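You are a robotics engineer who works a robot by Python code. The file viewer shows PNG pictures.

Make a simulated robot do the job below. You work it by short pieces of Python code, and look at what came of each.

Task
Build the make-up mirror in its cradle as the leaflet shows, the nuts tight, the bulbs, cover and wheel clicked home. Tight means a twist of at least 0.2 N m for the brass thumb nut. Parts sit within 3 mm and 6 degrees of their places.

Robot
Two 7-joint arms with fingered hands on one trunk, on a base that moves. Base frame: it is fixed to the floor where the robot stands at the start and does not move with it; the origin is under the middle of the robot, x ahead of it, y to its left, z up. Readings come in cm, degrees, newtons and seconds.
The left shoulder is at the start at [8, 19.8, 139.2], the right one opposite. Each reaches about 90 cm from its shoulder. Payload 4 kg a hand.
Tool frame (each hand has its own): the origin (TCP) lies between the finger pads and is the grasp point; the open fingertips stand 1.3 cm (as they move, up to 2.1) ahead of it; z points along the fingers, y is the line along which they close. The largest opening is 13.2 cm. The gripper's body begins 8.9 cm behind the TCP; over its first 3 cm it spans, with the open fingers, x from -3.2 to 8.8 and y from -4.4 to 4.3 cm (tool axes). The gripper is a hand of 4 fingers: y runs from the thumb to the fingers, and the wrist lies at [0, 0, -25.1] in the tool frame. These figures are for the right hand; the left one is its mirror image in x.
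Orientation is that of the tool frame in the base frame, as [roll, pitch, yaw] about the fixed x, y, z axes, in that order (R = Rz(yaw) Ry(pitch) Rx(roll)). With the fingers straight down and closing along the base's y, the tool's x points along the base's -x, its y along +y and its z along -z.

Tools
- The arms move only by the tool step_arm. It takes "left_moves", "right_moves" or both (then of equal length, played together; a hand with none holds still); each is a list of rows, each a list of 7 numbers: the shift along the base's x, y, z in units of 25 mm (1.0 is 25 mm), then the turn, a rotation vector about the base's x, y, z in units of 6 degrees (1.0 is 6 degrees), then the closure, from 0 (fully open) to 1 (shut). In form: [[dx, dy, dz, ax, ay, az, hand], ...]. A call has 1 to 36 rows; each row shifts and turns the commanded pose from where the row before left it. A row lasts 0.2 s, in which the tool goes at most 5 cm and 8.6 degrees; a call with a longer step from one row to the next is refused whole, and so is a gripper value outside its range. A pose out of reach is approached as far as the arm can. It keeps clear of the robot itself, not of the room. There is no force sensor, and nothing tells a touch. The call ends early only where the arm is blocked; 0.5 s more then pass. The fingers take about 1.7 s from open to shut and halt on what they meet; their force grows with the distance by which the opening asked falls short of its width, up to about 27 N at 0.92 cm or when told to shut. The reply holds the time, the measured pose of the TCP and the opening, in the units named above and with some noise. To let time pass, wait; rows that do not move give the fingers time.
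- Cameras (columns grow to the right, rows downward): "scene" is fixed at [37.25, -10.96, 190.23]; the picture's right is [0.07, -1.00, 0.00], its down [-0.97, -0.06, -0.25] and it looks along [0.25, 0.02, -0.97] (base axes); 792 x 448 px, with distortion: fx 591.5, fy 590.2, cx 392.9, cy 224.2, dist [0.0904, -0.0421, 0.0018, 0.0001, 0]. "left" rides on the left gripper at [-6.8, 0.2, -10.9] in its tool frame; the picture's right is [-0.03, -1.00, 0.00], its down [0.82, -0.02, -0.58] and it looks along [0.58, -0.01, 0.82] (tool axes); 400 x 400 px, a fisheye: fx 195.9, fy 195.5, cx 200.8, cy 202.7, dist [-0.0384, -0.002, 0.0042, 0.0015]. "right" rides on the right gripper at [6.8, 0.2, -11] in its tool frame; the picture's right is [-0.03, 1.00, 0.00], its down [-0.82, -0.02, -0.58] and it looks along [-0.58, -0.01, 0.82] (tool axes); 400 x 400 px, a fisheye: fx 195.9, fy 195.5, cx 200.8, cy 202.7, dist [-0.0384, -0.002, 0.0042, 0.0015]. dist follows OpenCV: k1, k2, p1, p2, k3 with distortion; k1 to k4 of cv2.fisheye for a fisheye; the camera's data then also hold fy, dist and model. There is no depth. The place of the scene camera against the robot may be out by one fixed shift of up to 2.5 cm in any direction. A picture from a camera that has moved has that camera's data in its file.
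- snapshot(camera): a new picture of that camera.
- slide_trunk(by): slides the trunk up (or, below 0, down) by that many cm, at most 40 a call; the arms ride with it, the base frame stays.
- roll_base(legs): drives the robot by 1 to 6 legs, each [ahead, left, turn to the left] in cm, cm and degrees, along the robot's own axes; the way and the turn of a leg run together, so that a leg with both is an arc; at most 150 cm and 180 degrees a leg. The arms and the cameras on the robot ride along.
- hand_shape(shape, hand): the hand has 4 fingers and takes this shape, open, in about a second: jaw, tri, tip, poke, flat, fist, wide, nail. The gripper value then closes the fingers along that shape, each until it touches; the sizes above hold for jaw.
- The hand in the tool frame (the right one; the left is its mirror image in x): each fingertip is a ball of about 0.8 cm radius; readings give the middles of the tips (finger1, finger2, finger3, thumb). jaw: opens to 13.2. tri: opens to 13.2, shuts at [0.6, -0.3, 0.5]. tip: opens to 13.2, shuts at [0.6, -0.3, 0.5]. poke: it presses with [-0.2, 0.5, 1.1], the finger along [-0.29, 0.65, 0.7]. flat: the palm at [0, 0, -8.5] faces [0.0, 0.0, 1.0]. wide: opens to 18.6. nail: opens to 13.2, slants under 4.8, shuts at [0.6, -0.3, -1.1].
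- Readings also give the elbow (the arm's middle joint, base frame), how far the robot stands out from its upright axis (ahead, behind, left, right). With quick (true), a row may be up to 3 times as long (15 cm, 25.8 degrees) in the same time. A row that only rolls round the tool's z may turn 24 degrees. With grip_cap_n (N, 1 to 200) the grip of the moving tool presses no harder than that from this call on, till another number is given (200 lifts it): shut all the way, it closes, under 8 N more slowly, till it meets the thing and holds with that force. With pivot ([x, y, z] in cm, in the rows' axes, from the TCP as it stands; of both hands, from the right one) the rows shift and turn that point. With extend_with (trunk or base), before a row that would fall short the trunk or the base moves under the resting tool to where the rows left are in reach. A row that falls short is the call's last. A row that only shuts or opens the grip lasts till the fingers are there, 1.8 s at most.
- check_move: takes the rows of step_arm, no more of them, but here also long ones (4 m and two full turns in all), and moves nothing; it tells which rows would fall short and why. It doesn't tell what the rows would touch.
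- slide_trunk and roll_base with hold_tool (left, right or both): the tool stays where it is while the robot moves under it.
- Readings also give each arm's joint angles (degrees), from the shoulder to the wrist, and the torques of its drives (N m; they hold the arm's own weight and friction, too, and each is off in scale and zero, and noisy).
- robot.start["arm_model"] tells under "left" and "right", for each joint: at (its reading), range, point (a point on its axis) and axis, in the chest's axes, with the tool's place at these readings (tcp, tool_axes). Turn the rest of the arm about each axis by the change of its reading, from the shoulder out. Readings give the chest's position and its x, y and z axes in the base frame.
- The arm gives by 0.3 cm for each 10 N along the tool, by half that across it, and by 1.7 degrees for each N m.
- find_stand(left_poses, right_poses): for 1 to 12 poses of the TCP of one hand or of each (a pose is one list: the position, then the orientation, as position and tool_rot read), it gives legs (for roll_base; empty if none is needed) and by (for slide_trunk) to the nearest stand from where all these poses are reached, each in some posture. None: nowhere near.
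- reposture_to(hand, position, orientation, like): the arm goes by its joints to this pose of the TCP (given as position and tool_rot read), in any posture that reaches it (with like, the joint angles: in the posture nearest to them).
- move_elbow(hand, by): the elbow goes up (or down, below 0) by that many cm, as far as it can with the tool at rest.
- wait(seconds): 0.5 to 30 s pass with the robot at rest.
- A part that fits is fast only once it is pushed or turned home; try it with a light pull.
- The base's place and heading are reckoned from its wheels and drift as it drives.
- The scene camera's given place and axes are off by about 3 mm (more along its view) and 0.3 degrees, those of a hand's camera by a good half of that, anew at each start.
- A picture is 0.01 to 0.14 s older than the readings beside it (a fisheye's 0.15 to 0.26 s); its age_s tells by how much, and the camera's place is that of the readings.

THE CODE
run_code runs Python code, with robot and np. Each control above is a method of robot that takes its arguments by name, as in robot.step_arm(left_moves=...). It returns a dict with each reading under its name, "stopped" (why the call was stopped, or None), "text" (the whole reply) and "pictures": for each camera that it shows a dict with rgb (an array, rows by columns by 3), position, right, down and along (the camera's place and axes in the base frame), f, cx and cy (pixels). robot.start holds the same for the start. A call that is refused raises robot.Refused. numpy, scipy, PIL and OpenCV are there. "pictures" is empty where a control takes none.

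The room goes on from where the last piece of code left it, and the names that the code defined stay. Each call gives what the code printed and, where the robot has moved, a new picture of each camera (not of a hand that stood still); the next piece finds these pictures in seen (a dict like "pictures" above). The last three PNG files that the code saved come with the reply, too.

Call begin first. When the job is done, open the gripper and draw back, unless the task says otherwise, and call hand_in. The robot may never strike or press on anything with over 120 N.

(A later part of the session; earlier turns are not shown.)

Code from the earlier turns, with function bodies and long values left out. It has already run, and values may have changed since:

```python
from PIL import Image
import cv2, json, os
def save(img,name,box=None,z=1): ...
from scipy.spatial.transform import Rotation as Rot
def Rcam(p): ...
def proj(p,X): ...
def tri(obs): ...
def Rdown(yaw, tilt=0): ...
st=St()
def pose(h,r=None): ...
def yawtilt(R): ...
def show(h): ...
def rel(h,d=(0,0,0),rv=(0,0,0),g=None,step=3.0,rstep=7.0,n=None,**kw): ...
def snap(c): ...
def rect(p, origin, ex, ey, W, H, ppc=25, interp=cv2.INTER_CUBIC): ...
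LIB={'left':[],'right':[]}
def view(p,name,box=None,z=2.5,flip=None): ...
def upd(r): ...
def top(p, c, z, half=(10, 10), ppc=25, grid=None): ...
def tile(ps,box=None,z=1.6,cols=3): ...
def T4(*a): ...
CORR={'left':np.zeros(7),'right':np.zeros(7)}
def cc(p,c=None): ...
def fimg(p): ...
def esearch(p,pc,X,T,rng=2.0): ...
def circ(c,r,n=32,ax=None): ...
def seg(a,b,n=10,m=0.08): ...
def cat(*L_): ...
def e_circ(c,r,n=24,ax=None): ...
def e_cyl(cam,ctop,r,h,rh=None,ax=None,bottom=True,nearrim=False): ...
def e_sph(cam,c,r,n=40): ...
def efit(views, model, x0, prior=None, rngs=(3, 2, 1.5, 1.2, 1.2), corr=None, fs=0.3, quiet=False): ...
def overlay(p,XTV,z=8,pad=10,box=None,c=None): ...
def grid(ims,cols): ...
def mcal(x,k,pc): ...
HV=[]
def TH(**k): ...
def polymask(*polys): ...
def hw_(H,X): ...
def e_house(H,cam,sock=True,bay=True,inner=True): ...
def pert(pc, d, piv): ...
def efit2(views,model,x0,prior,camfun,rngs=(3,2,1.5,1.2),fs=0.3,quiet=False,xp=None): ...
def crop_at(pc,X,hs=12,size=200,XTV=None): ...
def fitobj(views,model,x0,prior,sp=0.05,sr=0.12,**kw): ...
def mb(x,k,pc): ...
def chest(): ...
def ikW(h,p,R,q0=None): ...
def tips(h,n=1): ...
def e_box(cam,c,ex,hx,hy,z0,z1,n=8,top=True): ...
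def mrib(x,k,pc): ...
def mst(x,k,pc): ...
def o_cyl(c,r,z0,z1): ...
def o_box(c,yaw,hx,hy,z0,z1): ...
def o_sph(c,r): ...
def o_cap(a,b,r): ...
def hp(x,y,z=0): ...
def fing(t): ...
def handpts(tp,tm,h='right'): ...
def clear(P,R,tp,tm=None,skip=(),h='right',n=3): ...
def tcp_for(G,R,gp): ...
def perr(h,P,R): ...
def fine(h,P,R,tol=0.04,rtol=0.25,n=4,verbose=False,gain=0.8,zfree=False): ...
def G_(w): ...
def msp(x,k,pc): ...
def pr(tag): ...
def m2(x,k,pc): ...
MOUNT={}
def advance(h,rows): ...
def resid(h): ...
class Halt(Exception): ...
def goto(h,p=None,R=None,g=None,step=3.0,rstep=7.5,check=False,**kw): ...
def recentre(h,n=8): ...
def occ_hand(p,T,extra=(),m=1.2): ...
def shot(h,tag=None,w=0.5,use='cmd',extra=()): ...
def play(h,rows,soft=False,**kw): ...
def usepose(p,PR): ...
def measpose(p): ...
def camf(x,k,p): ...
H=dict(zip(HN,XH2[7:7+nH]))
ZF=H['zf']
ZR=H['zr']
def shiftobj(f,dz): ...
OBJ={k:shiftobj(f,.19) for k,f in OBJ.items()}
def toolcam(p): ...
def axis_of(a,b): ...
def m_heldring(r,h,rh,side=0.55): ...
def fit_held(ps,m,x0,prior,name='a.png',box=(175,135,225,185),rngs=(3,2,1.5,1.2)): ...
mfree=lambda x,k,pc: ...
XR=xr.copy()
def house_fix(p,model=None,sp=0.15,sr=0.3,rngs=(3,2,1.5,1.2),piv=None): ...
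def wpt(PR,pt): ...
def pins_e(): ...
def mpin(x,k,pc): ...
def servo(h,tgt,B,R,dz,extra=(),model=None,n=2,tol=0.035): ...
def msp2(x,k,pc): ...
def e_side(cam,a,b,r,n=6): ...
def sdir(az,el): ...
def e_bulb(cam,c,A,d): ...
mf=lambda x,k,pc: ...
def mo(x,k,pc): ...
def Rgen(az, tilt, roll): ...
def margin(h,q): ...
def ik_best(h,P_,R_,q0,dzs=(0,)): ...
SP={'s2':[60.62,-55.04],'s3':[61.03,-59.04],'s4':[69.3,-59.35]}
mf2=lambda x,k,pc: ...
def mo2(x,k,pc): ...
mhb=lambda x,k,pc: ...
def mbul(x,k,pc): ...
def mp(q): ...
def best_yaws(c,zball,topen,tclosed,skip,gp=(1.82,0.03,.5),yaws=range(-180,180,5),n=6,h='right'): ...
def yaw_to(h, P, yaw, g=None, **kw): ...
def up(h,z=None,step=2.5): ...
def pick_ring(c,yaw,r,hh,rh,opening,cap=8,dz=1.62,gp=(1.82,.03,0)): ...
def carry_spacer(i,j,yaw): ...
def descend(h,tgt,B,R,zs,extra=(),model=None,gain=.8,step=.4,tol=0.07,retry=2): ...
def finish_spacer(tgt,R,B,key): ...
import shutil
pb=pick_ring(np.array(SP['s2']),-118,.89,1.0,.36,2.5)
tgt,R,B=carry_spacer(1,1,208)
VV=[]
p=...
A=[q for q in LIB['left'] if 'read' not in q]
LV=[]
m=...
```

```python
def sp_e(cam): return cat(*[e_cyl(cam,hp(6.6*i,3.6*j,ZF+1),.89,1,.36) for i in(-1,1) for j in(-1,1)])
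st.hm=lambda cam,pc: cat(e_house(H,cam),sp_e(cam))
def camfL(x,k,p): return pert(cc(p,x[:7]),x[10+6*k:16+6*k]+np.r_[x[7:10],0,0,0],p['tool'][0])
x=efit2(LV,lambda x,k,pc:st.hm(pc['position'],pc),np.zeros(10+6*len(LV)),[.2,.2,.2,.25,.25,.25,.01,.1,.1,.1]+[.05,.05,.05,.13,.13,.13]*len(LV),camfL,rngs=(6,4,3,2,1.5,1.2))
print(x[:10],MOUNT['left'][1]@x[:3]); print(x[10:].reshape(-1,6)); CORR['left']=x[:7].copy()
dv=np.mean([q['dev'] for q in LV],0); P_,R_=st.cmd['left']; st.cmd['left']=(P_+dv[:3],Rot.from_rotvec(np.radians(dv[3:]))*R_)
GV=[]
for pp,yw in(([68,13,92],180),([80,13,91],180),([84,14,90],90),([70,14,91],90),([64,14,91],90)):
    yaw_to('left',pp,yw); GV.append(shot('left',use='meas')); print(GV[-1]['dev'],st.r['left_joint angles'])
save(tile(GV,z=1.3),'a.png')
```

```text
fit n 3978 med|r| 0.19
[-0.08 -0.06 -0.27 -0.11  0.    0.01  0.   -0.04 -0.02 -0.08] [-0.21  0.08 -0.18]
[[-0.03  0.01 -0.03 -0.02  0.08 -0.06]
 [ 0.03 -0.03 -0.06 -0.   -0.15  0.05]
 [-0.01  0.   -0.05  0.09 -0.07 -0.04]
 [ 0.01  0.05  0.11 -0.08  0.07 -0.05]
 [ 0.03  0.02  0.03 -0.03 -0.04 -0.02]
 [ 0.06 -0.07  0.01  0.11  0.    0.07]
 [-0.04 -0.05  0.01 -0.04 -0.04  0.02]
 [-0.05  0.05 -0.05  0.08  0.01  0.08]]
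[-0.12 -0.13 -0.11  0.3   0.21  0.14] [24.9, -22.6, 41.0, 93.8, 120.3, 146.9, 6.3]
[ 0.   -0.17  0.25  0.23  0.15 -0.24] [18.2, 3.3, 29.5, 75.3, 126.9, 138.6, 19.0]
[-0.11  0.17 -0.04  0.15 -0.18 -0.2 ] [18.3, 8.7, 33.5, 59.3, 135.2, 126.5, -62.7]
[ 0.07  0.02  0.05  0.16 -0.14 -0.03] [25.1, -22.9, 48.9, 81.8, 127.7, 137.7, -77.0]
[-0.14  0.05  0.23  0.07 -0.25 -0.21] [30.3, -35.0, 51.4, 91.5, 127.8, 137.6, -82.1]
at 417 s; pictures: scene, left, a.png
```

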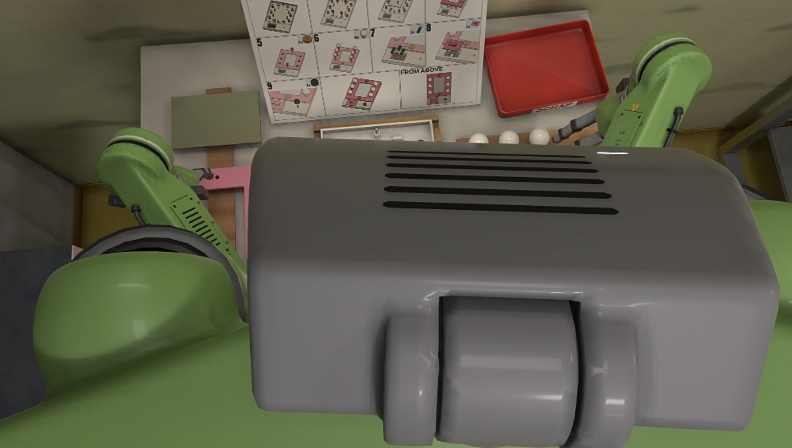

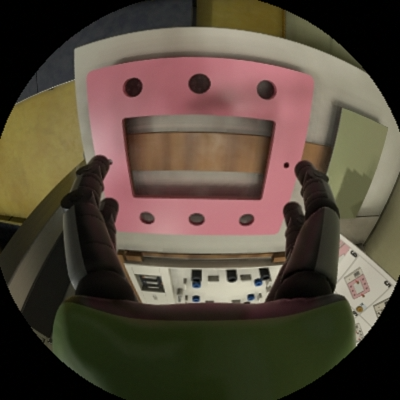

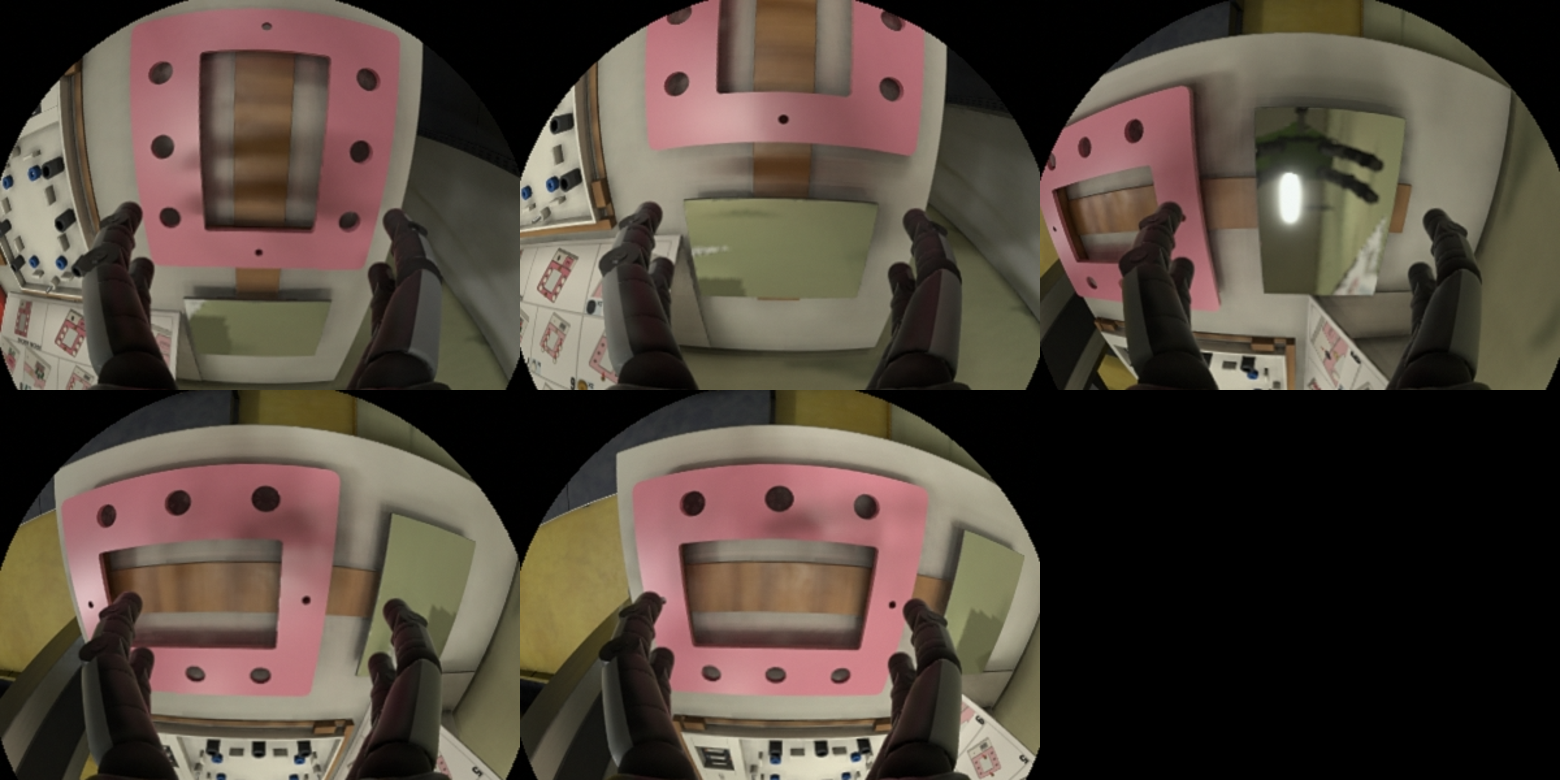

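```python
def TG(**k):
    return tri([(cc(GV[int(n[1:])]),((uv[0]-520*(int(n[1:])%3))/1.3-.1,(uv[1]-390*(int(n[1:])//3))/1.3-.1)) for n,uv in k.items()])
print('glass nearR',TG(v0=(185,299),v1=(684,199),v2=(1264,292)))
print('glass nearL',TG(v0=(331,300),v1=(878,202),v2=(1255,107),v3=(391,514),v4=(965,529)))
print('glass farL',TG(v0=(315,355),v1=(856,297),v2=(1406,118),v3=(475,541),v4=(1024,554)))
print('glass farR',TG(v0=(195,356),v1=(703,294),v2=(1372,295)))
print('hole far',TG(v0=(258,252),v1=(783,119),v3=(306,600),v4=(892,604)))
print('hole near',TG(v0=(266,26),v3=(91,605),v2=(1055,229)))
print('bulb hole farL',TG(v0=(349,220),v1=(891,89),v2=(1134,130),v3=(265,498),v4=(866,506)))
print('batten end L',TG(v1=(800,299),v2=(1412,185)))
save(grid([top(cc(GV[1]),(86,13.5),81.8,(9,12),28,1),top(cc(GV[2]),(86,13.5),81.8,(9,12),28,1),top(cc(GV[0]),(65,13),82.5,(14,12),28,1),top(cc(GV[4]),(65,13),82.5,(14,12),28,1)],2),'a.png')
```

```text
glass nearR (array([80.41,  4.51, 82.49]), [0.6, 1.0, 0.5])
glass nearL (array([80.45, 21.34, 82.39]), [0.7, 1.2, 1.0, 0.7, 1.3])
glass farL (array([91.56, 21.42, 82.32]), [0.2, 0.2, 0.3, 0.5, 0.4])
glass farR (array([91.19,  4.41, 82.84]), [2.2, 2.1, 1.1])
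hole far (array([73.82, 12.82, 82.73]), [0.6, 0.5, 0.4, 0.2])
hole near (array([53.44, 12.87, 82.79]), [0.2, 0.4, 0.3])
bulb hole farL (array([70.18, 21.13, 82.61]), [0.7, 0.3, 0.5, 0.1, 0.5])
batten end L (array([93.91, 15.36, 80.11]), [0.3, 0.4])
at 417 s; pictures: a.png
```

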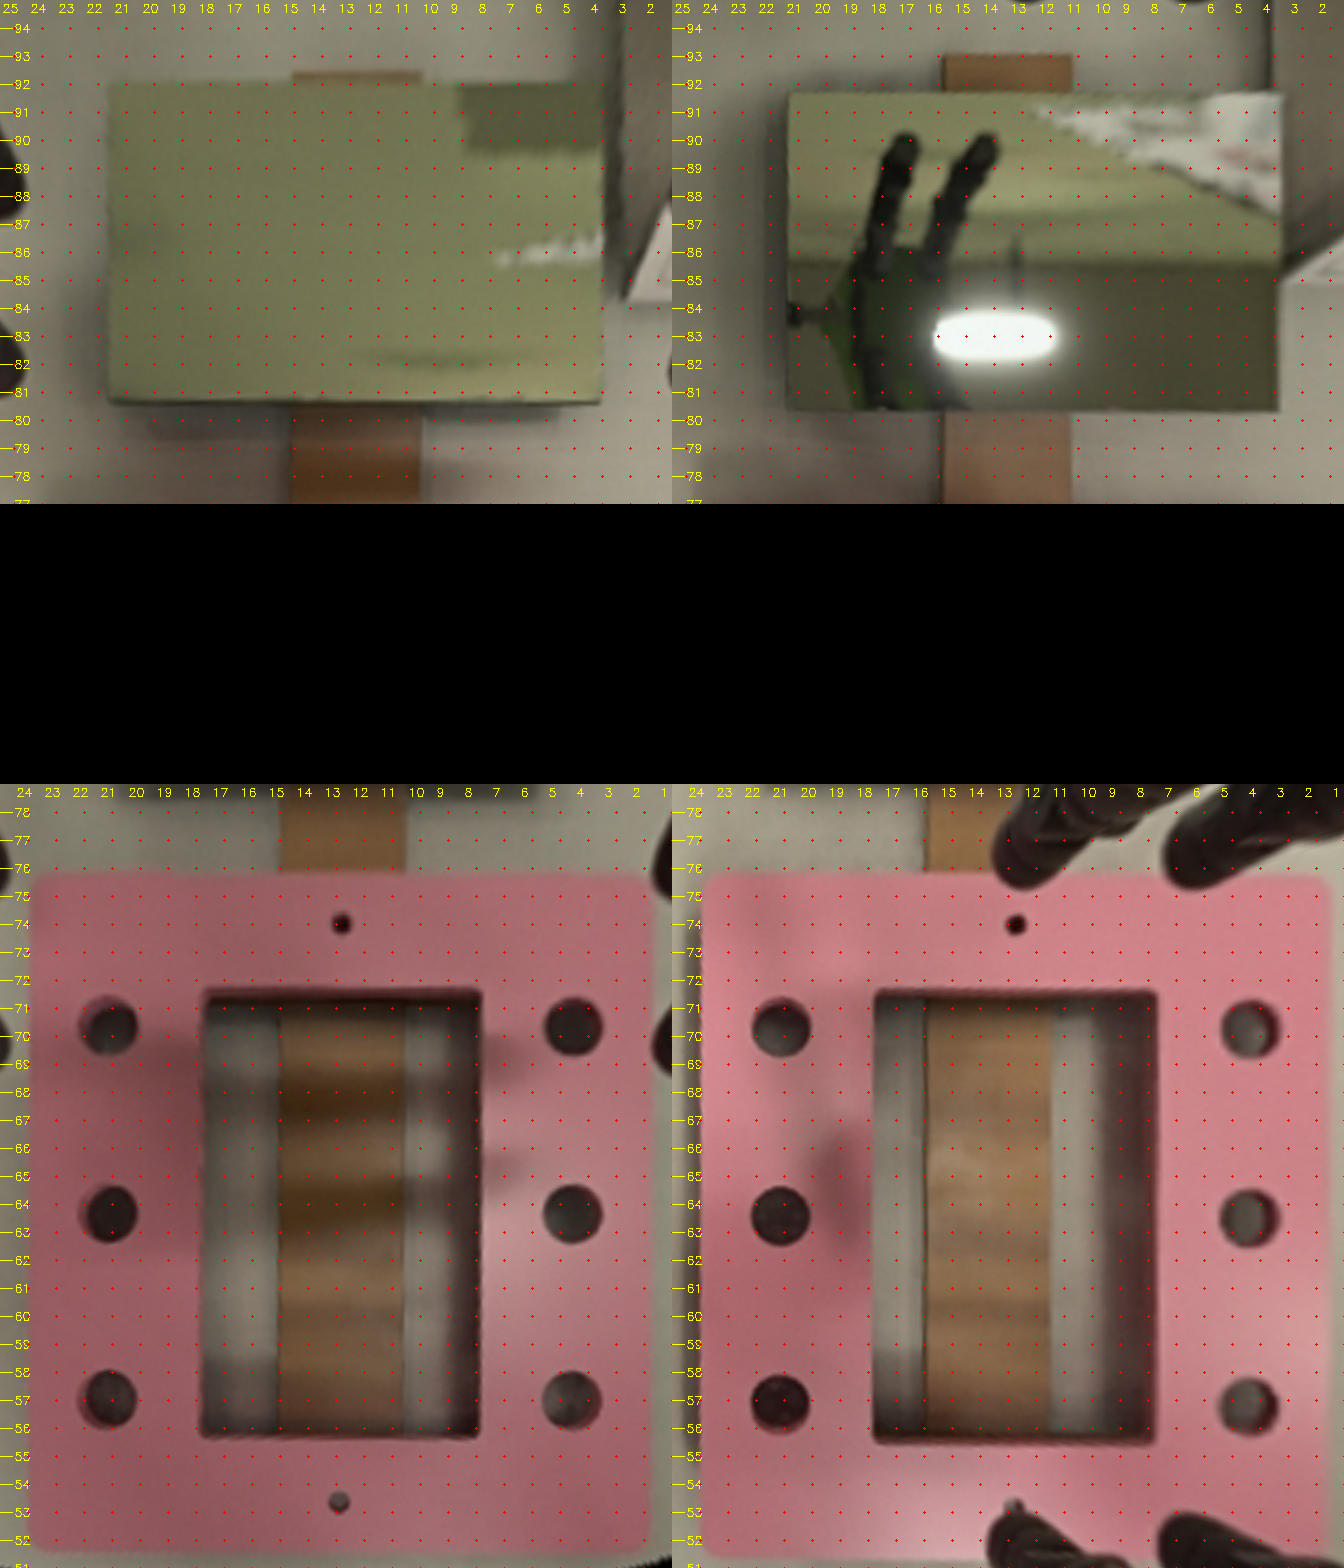

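```python
def e_plate(cam,c,Rm,hx,hy,t,n=14,m=.08,inner=False):
    # c: centre of the top face, Rm: axes (z up)
    o=[]; ex,ey,ez=Rm.T; c=np.array(c,float)
    for N,d,Tt,l in[(ex,hx,ey,hy),(ey,hy,-ex,hx),(-ex,hx,-ey,hy),(-ey,hy,ex,hx)]:
        a=c+N*d-Tt*l; b=c+N*d+Tt*l; v=cam-(c+N*d); f=(v@N)/np.linalg.norm(v)*(-1 if inner else 1)
        X,T,ok=seg(a,b,n,m); o.append((X,T,ok&((f<0.03)|(f*t>0.16))))
        X,T,ok=seg(a-ez*t,b-ez*t,n,m); o.append((X,T,ok&(f>0.03)))
    return cat(*o)
def Rz(a,b=0,c=0): return Rot.from_euler('zyx',[a,b,c],degrees=True).as_matrix()
mg=lambda x,k,pc: e_plate(pc['position'],x[:3],Rz(x[3]),x[4],x[5],x[6])
xg=fitobj(GV,mg,[86,12.9,82.45,0,5.5,8.5,.35],[.5,.5,.5,2,.3,.3,.2]); print('glass',xg,st.sd[:7])
def e_bez(cam,c,Rm,d):
    hx,hy,t,wx,wy,rb,rs=d; c=np.array(c,float); o=[e_plate(cam,c,Rm,hx,hy,t),e_plate(cam,c,Rm,wx,wy,t,10,.1,True)]
    for (a,b,r_) in[(6.6*i,8.2*j,rb) for i in(-1,0,1) for j in(-1,1)]+[(10.2,0,rs),(-10.2,0,rs)]:
        X,T,N=circ(c+Rm@[a,b,0],r_,20,Rm[:,2]); o.append((X,T,np.ones(20,bool)))
    return cat(*o)
mz=lambda x,k,pc: e_bez(pc['position'],x[:3],Rz(x[3]),x[4:11])
xz=fitobj(GV,mz,[63.63,12.85,82.7,-.2,12,11,.6,7.9,4.9,1.07,.4],[.5,.5,.5,2]+[.3]*7); print('bezel',xz,st.sd[:11])
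save(grid([overlay(st.cams[k],cat(mg(xg,0,st.cams[k]),mz(xz,0,st.cams[k])),z=2.6,box=(60,0,360,290)) for k in(0,2)],2),'a.png')
save(grid([np.array(Image.fromarray(q['rgb']).crop(b).resize((750,600),Image.BICUBIC)) for q,b in((LIB['left'][1],(60,80,210,200)),(HV[5],(150,200,300,320)))],2),'b.png')
```

```text
fit n 241 med|r| 0.16
glass [85.92 12.8  82.49 -0.13  5.5   8.52  0.  ] [0.05 0.03 0.07 0.08 0.02 0.03 0.04]
fit n 1007 med|r| 0.15
bezel [63.58 12.9  82.85 -0.15 12.   11.01  0.68  8.    5.    1.04  0.35] [0.02 0.02 0.02 0.05 0.01 0.01 0.02 0.01 0.01 0.   0.  ]
at 417 s; pictures: a.png, b.png
```

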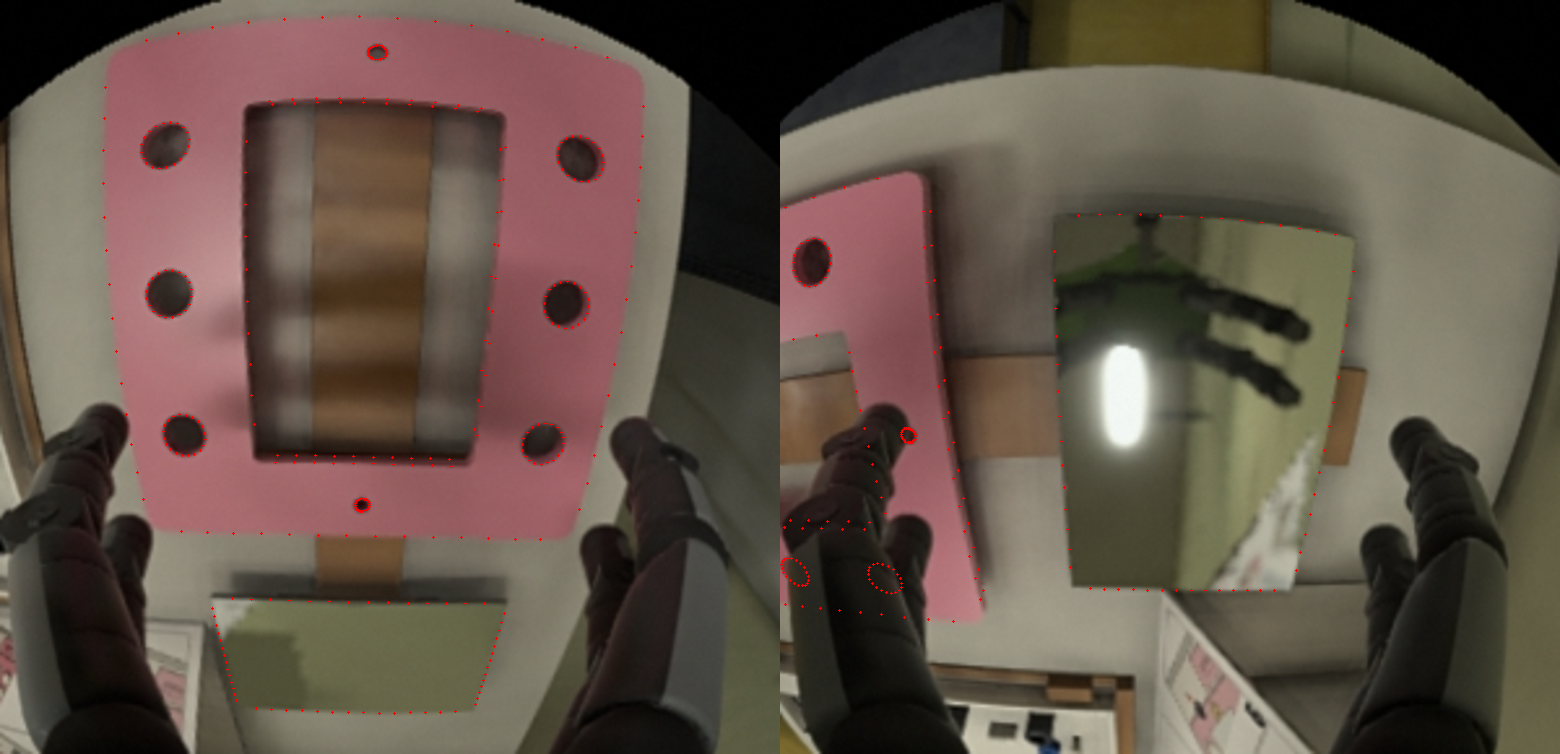

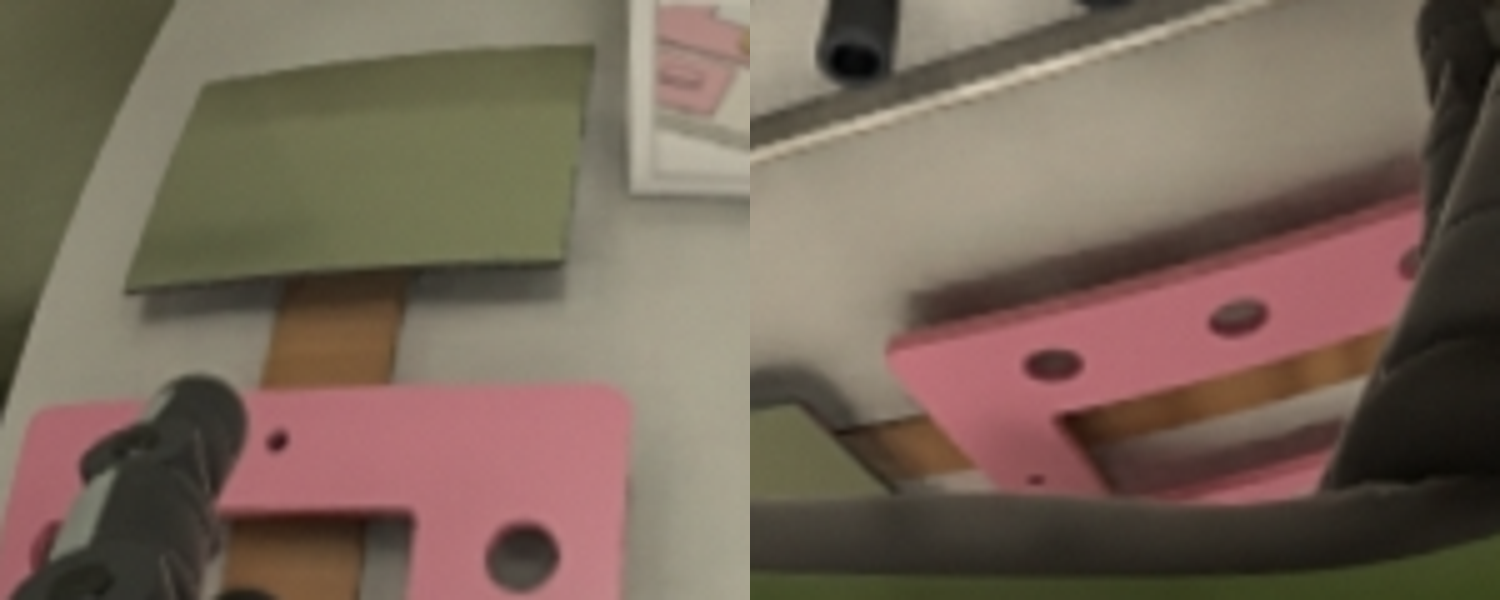

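```python
GL=xg.copy(); BZ=xz.copy()
R=Rdown(90+GL[3]); P=np.array([GL[0],GL[1],GL[2]+0.65])
yaw_to('left',[P[0],P[1],91],90); goto('left',P+[0,0,3],R,step=1.5); p=shot('left'); print(p['dev'],st.r['left_joint angles'])
mg2=lambda x,k,pc: e_plate(pc['position'],x[:3],Rz(x[3]),5.5,8.5,.3)
x=efit2([p],mg2,GL[:4],[.5,.5,.3,1],lambda x,k,p:cc(p),rngs=(5,3,2,1.5,1.2)); print(x,st.sd)
save(overlay(p,mg2(x,0,cc(p)),z=3,box=(40,0,360,300)),'a.png')
```

```text
[-0.01  0.09  0.15  0.07 -0.22 -0.05] [16.2, 14.9, 25.4, 54.6, 141.3, 116.1, -54.6]
fit n 49 med|r| 0.20
[85.97 12.74 82.35 -0.25] [0.01 0.01 0.01 0.08]
at 421 s; pictures: scene, left, a.png
```

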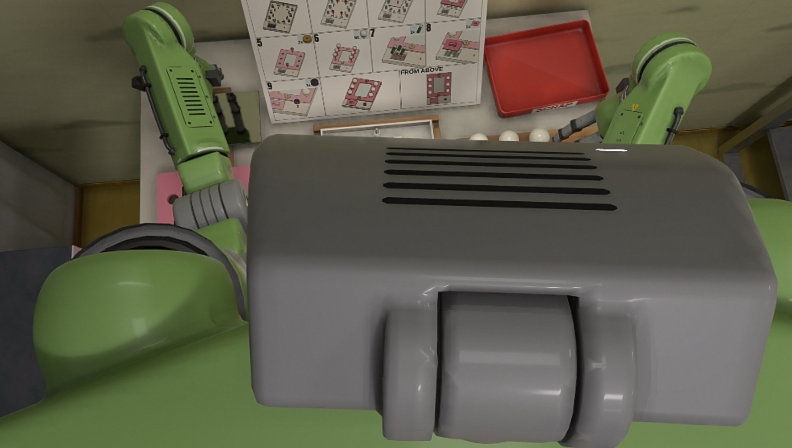

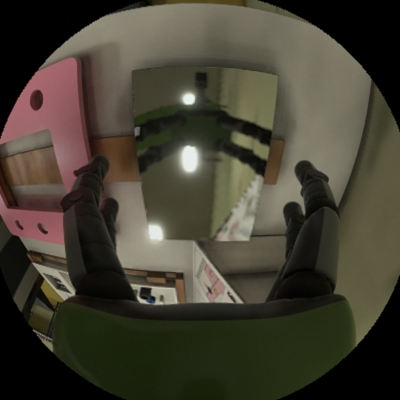

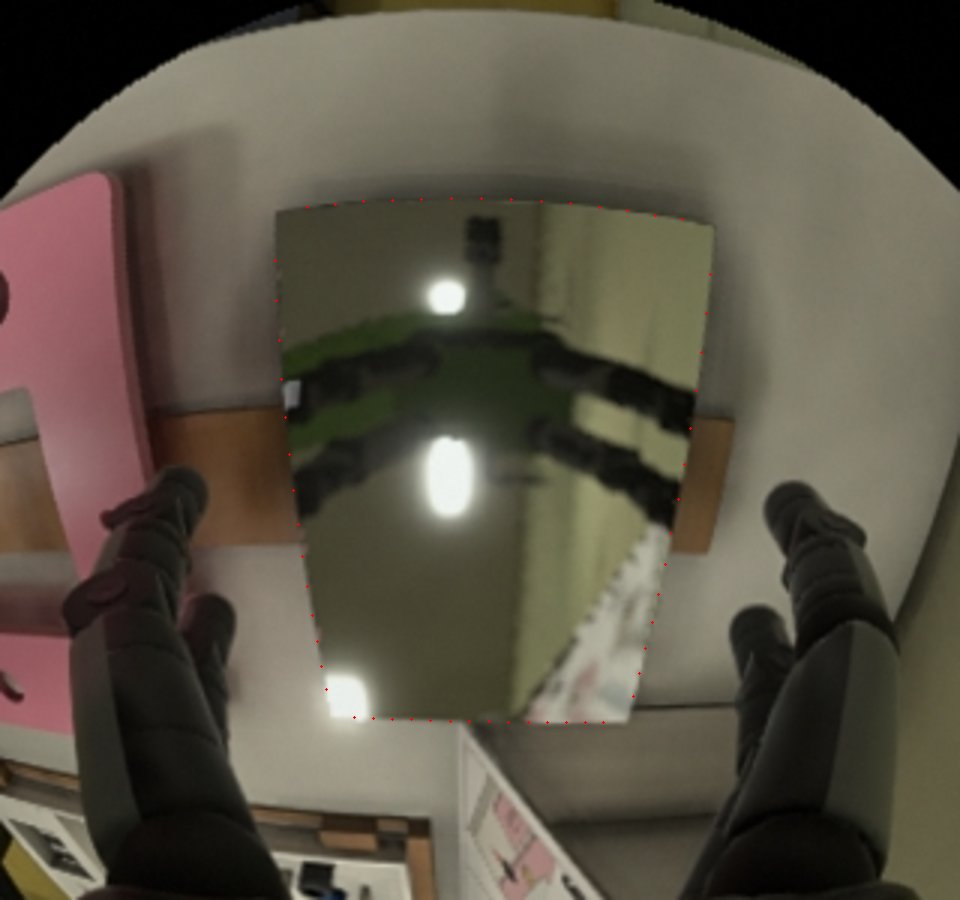

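```python
R=Rdown(90-.2); P=np.array([x[0],x[1],x[2]+0.62])
goto('left',P,R,step=.8); rel('left',g=G_(11.6)); pa=shot('left'); print(pa['dev'],pa['tips'])
x=efit2([pa],mg2,x,[.5,.5,.3,1],lambda x,k,p:cc(p)); print(x,P)
rel('left',g=G_(9.5),grip_cap_n=14); upd(robot.wait(seconds=.5)); pb=shot('left'); print(pb['tips'],pb['w'])
rel('left',[0,0,.6],step=.2); pc_=shot('left'); print(pc_['tips'],pc_['w'])
def mgt(x,k,pc): return e_plate(pc['position'],x[:3],Rot.from_euler('xyz',x[3:6],degrees=True).as_matrix()@np.diag([1,-1,-1.]),8.5,5.5,.3)
def tcam(p):
    q=toolcam(p); q['occ']=p['occ']; return q
for q in(pa,pb,pc_): xh=efit2([tcam(q)],mgt,[0,0,.62,0,0,0],[.5,.5,.5,3,3,3],lambda x,k,p:p); print(xh)
save(tile([pa,pb,pc_],box=(70,40,330,290),z=2),'a.png')
```

```text
[-0.18  0.05  0.04  0.03 -0.14  0.04] [[-1.78  6.62  0.47]
 [ 1.81  6.62  0.48]
 [ 1.79 -6.58  0.49]
 [-1.73 -6.72  0.5 ]]
fit n 52 med|r| 0.23
[86.08 12.76 82.5  -0.47] [85.97 12.74 82.97]
[[-1.85  5.9   0.55]
 [ 1.75  5.99  0.52]
 [ 1.75 -6.1   0.43]
 [-1.83 -6.1   0.58]] 10.46
[[-1.85  5.9   0.55]
 [ 1.75  5.99  0.52]
 [ 1.75 -6.1   0.43]
 [-1.83 -6.1   0.58]] 10.46
fit n 52 med|r| 0.27
[-0.04 -0.15  0.47 -0.3   0.16  0.51]
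fit n 46 med|r| 0.21
[-0.04 -0.16  0.47 -0.22  0.04  0.58]
fit n 45 med|r| 0.25
[-0.06 -0.14  0.5  -0.08  0.67  0.63]
at 429 s; pictures: scene, left, a.png
```

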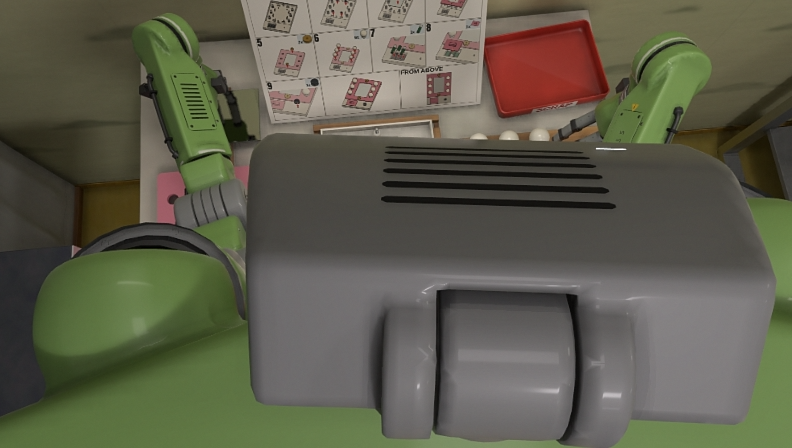

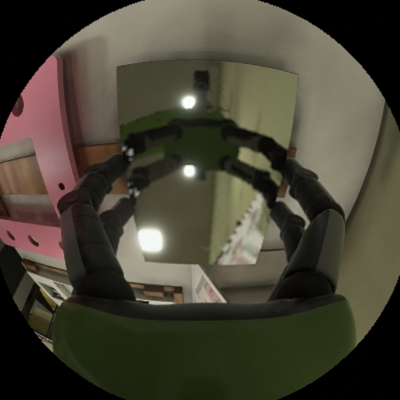

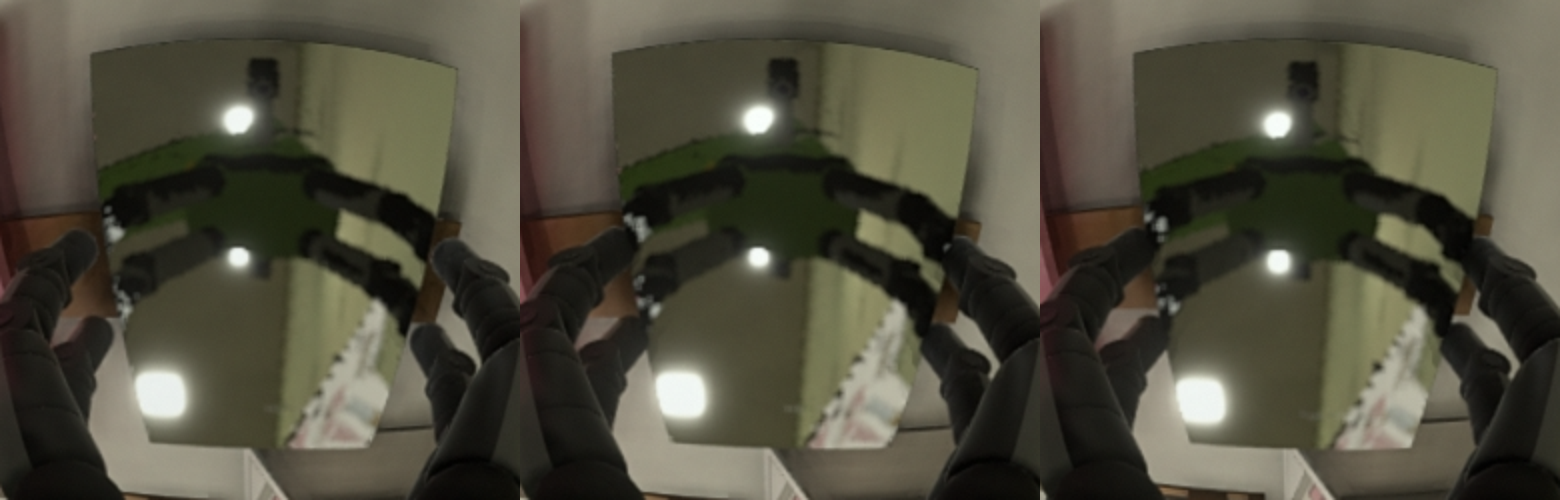

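```python
rel('left',[0,0,3.6],step=.6); q=shot('left'); print(efit2([tcam(q)],mgt,xh,[.5,.5,.5,3,3,3],lambda x,k,p:p),q['w'])
goto('left',[70,8,87.2],Rdown(90),step=1.5); goto('left',[70,0,87.2],Rdown(180),step=1.5,rstep=4); st.yaw['left']=180
q=shot('left'); xh=efit2([tcam(q)],mgt,xh,[.5,.5,.5,3,3,3],lambda x,k,p:p); print(xh,q['w'])
goto('left',[H['u0'],H['v0'],87.2],Rdown(180),step=1.5)
q=shot('left'); xh=efit2([tcam(q)],mgt,xh,[.5,.5,.5,3,3,3],lambda x,k,p:p); print(xh,q['w'],q['dev'])
def occ_poly(p,pts_tool,grow=3):
    uv=proj(toolcam(p),pts_tool); M=np.zeros((400,400),np.uint8); cv2.fillPoly(M,[uv.round().astype(np.int32)],1)
    return cv2.dilate(M,np.ones((2*grow+1,2*grow+1),np.uint8))>0
def rect_pts(c,Rm,hx,hy,n=12):
    t=np.linspace(-1,1,n,endpoint=False); o=np.ones(n)
    xy=np.vstack([np.c_[o,t],np.c_[-t,o],np.c_[-o,-t],np.c_[t,-o]])*[hx,hy]
    return np.array(c)+xy@Rm[:,:2].T
def glassR(x): return Rot.from_euler('xyz',x[3:6],degrees=True).as_matrix()@np.diag([1,-1,-1.])
q['occ']=q['occ']|occ_poly(q,rect_pts(xh[:3],glassR(xh),8.5,5.5)); house_fix(q,sp=.25,sr=.4,rngs=(5,3,2,1.5,1.2))
save(overlay(q['cam'],st.hm(q['cam']['position'],q['cam']),z=3,box=(20,0,380,300)),'a.png')
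```

```text
fit n 48 med|r| 0.23
[-0.05 -0.17  0.47 -0.12  0.45  0.62] 10.46
fit n 49 med|r| 0.12
[-0.09 -0.15  0.54  0.01  0.75  0.36] 10.41
fit n 46 med|r| 0.21
[-0.07 -0.17  0.5  -0.24  0.5   0.51] 10.41 [-0.12  0.21 -0.05  0.03  0.2  -0.13]
fix [-0.17  0.12  0.18 -0.21 -0.04 -0.31] sd [0.01 0.02 0.01] med 0.22 n 99 dev [-0.12  0.21 -0.05  0.03  0.2  -0.13]
at 443 s; pictures: scene, left, a.png
```

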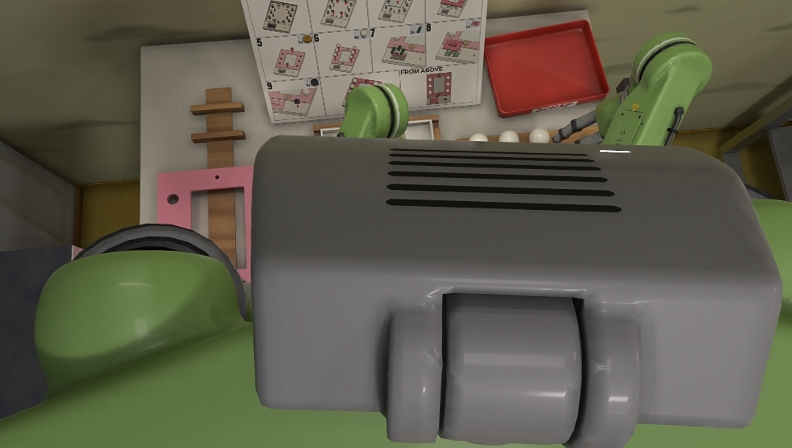

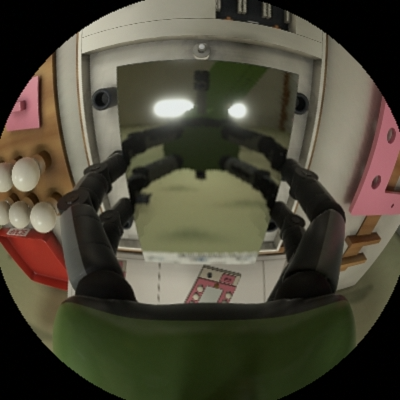

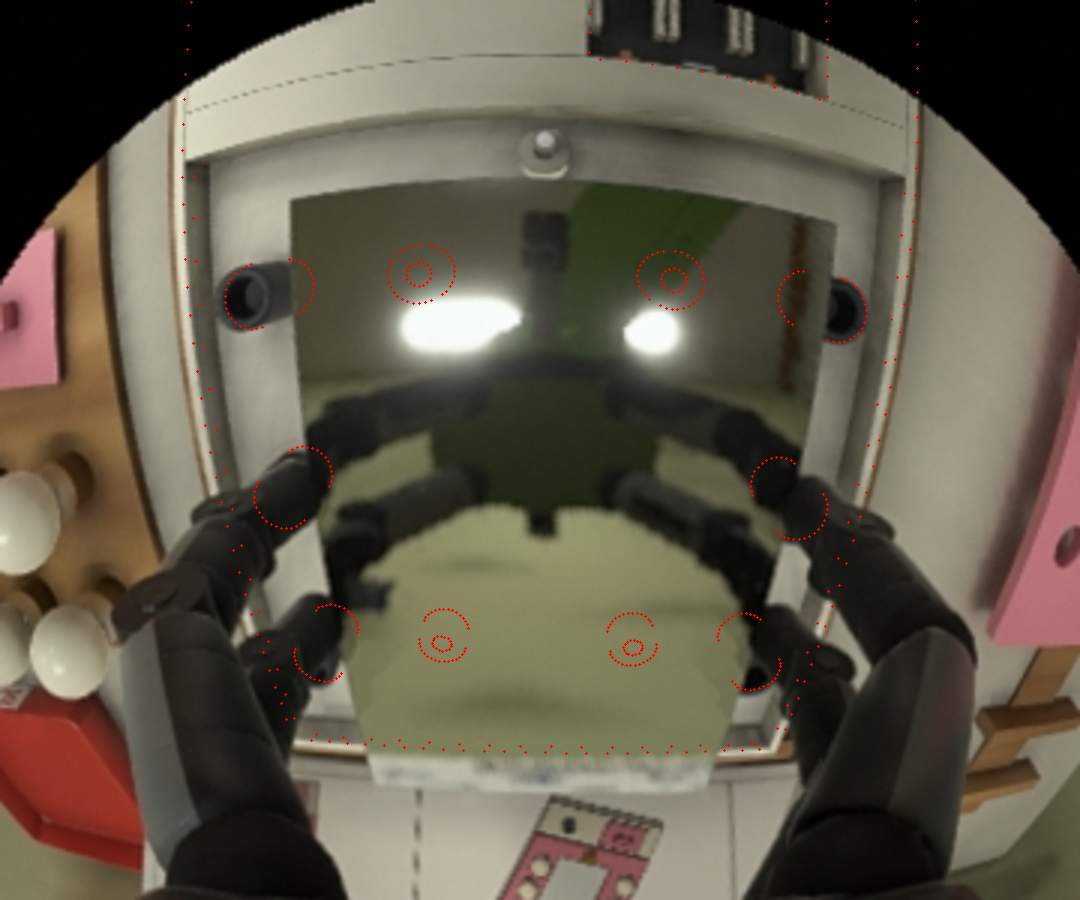

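```python
def hm2(cam,pc):
    return cat(e_house(H,cam),mrib(XR,0,pc),seg(hp(-12,-10.4,ZR),hp(-12,10.4,ZR),24),e_cyl(cam,hp(-10.2,0,ZR),.71,1.6),e_cyl(cam,hp(10.2,0,ZR),.71,1.6))
def plate_servo(h,m,xh,occf,model,z,n=3,tol=.04,rtol=.15,step=.6,ctr=(0,0),gain=.8,xprior=[.3,.3,.3,2,2,2]):
    T=hp(ctr[0],ctr[1],z); Rt=Rot.from_euler('z',H['phi'],degrees=True)
    for i in range(n):
        Ro=Rot.from_matrix(glassR(xh)); R=Rt*Ro.inv()
        if abs(np.degrees((R*st.cmd[h][1].inv()).magnitude()))>90: Rt=Rt*Rot.from_euler('z',180,degrees=True); R=Rt*Ro.inv()
        goto(h,tcp_for(T,R,xh[:3]),R,step=step); q=shot(h)
        xh=efit2([tcam(q)],m,xh,xprior,lambda x,k,p:p,quiet=True); m1=st.med
        q['occ']=q['occ']|occf(q,xh)
        with contextlib.redirect_stdout(io.StringIO()): d=house_fix(q,model,sp=.2,sr=.3)
        e=wpt(q['true'],xh[:3])-T; a=np.degrees((q['true'][1]*Rot.from_matrix(glassR(xh))*Rt.inv()).as_rotvec())
        print('z',z,'err',e,a,'held',xh,'med %.2f %.2f n %d'%(m1,st.med,st.n),'dev',q['dev'][:3])
        P_,R_=st.cmd[h]; st.cmd[h]=(P_+d[:3]*[gain,gain,0],Rot.from_rotvec(np.radians(d[3:]*gain*.7))*R_)
        if np.linalg.norm(e[:2])<tol and abs(a[2])<rtol*2: break
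    return q,xh,e
import io,contextlib
st.cmd['left']=q['true']
gocc=lambda q,x: occ_poly(q,rect_pts(x[:3],glassR(x),8.5,5.5))
q,xh,e=plate_servo('left',mgt,xh,gocc,hm2,84.3,n=2)
q,xh,e=plate_servo('left',mgt,xh,gocc,hm2,83.0,n=3)
save(overlay(q['cam'],hm2(q['cam']['position'],q['cam']),z=4,box=(40,0,360,290)),'a.png')
```

```text
z 84.3 err [ 0.08  0.16 -0.13] [-0.96  0.21  0.13] held [-0.08 -0.18  0.51 -0.38  0.47  0.49] med 0.13 0.36 n 148 dev [ 0.02  0.15 -0.21]
z 84.3 err [ 0.05 -0.1  -0.08] [ 0.68  1.65 -0.18] held [-0.08 -0.16  0.53 -0.14  0.3   0.41] med 0.15 0.34 n 134 dev [ 0.   -0.22 -0.22]
z 83.0 err [-0.05  0.01 -0.06] [ 0.54  0.63 -0.05] held [-0.08 -0.16  0.51 -0.23  0.23  0.52] med 0.22 0.36 n 178 dev [-0.08 -0.09 -0.29]
z 83.0 err [-0.18 -0.02 -0.01] [ 0.04 -0.02  0.45] held [-0.08 -0.17  0.51 -0.11  0.19  0.39] med 0.19 0.31 n 188 dev [ 0.01 -0.05 -0.29]
z 83.0 err [-0.1   0.02 -0.01] [ 0.09 -0.06  0.04] held [-0.06 -0.17  0.51 -0.21  0.18  0.44] med 0.23 0.31 n 197 dev [ 0.14 -0.02 -0.26]
at 450 s; pictures: scene, left, a.png
```

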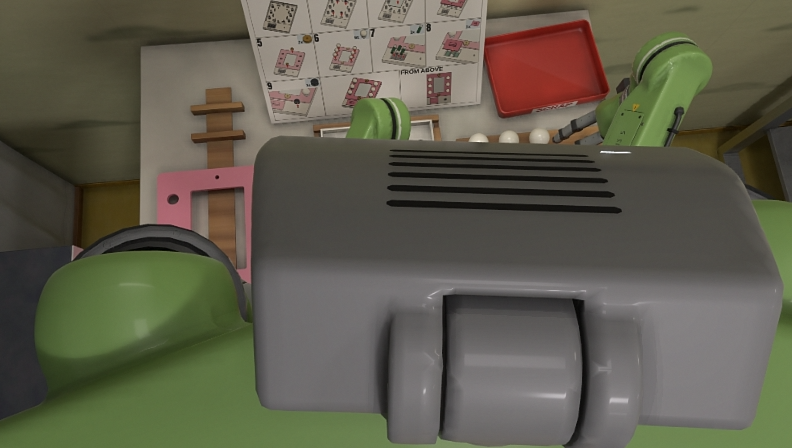

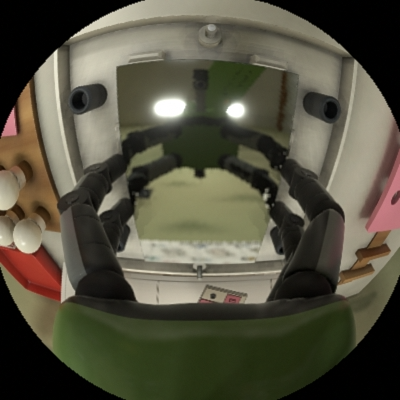

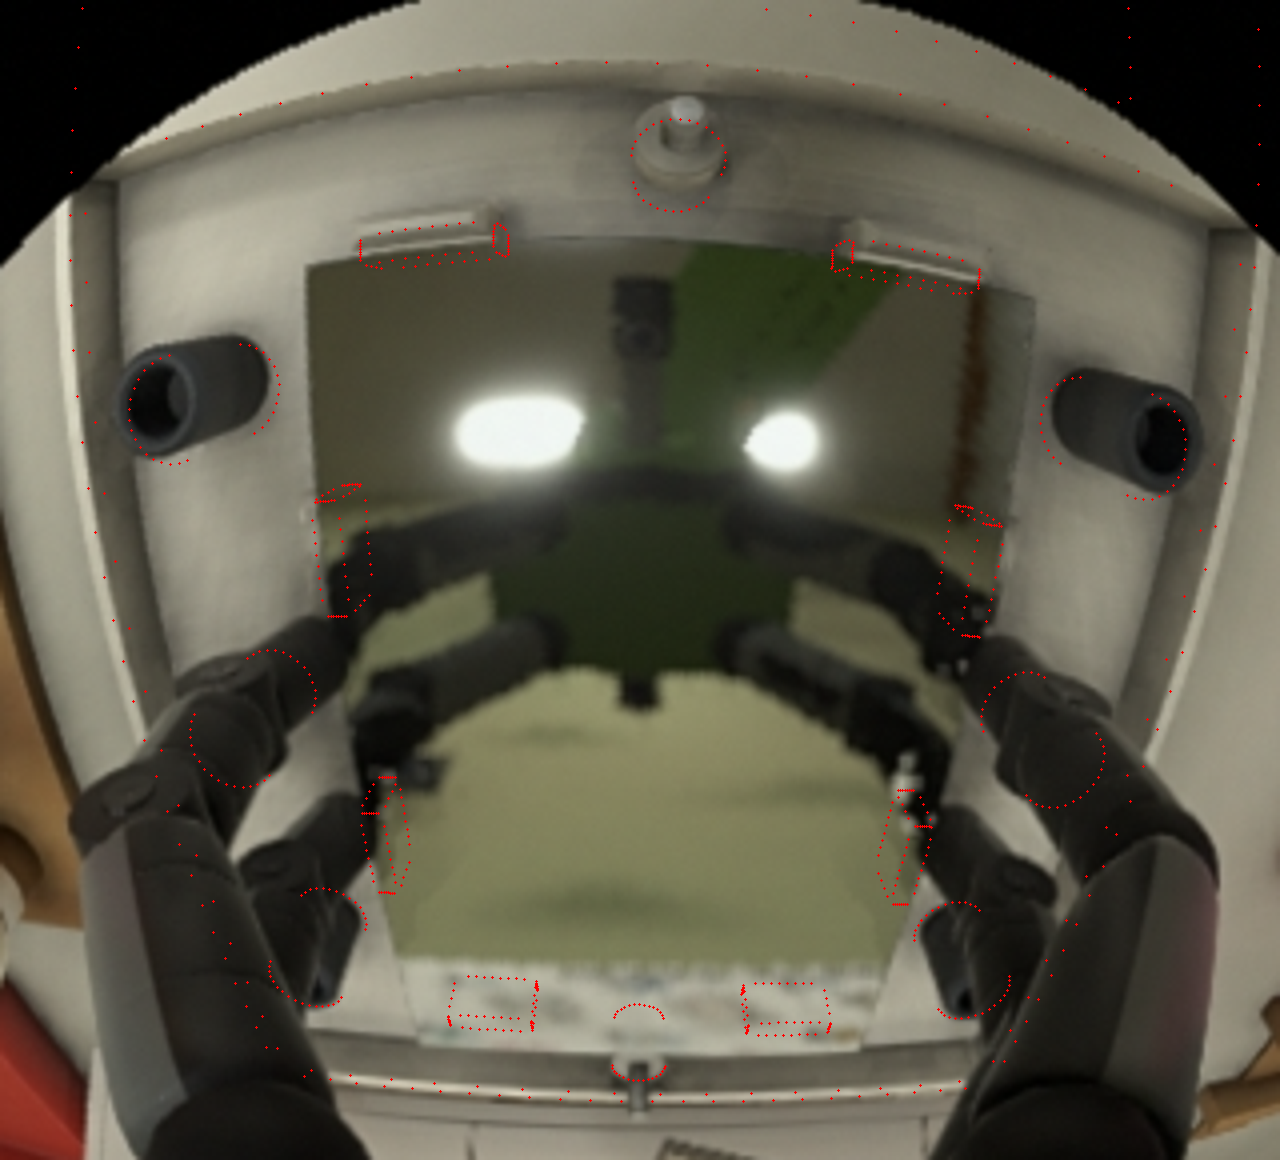

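```python
def house_fix(p,model=None,sp=0.1,sr=0.2,rngs=(3,2,1.5,1.2),piv=None):
    model=model or st.hm; q=usepose(p,p['meas']); q['occ']=p['occ']; piv=q['tool'][0]
    cf=lambda x,k,q_: pert(cc(q_),x,piv)
    d=efit2([q],lambda x,k,pc:model(pc['position'],pc),np.zeros(6),[sp]*3+[sr]*3,cf,rngs=rngs,quiet=True)
    Rd=Rot.from_rotvec(np.radians(d[3:])); P_,R_=q['tool']
    p['true']=(P_+d[:3],Rd*R_); p['cam']=cf(d,0,q); p['d']=d
    P0,R0=p['tool']; dd=np.r_[p['true'][0]-P0,np.degrees((p['true'][1]*R0.inv()).as_rotvec())]
    print('fix',dd,'vs meas',d,'med %.2f n %d'%(st.med,st.n))
    return dd
def hm3(cam,pc):
    return cat(e_house(H,cam),e_cyl(cam,hp(-10.2,0,ZR),.71,1.6),e_cyl(cam,hp(10.2,0,ZR),.71,1.6))
print(q['dev'])
d=house_fix(q,hm3,rngs=(4,3,2,1.5,1.2)); print(wpt(q['true'],xh[:3])-hp(0,0,83))
save(overlay(q['cam'],hm2(q['cam']['position'],q['cam']),z=4,box=(40,0,360,290)),'a.png')
```

```text
[ 0.14 -0.02 -0.26  0.3  -1.09  0.06]
fix [ 0.11  0.01 -0.32  0.21 -0.89  0.04] vs meas [-0.03  0.03 -0.06 -0.09  0.19 -0.02] med 0.22 n 198
[ 0.13  0.02 -0.33]
at 450 s; pictures: a.png
```

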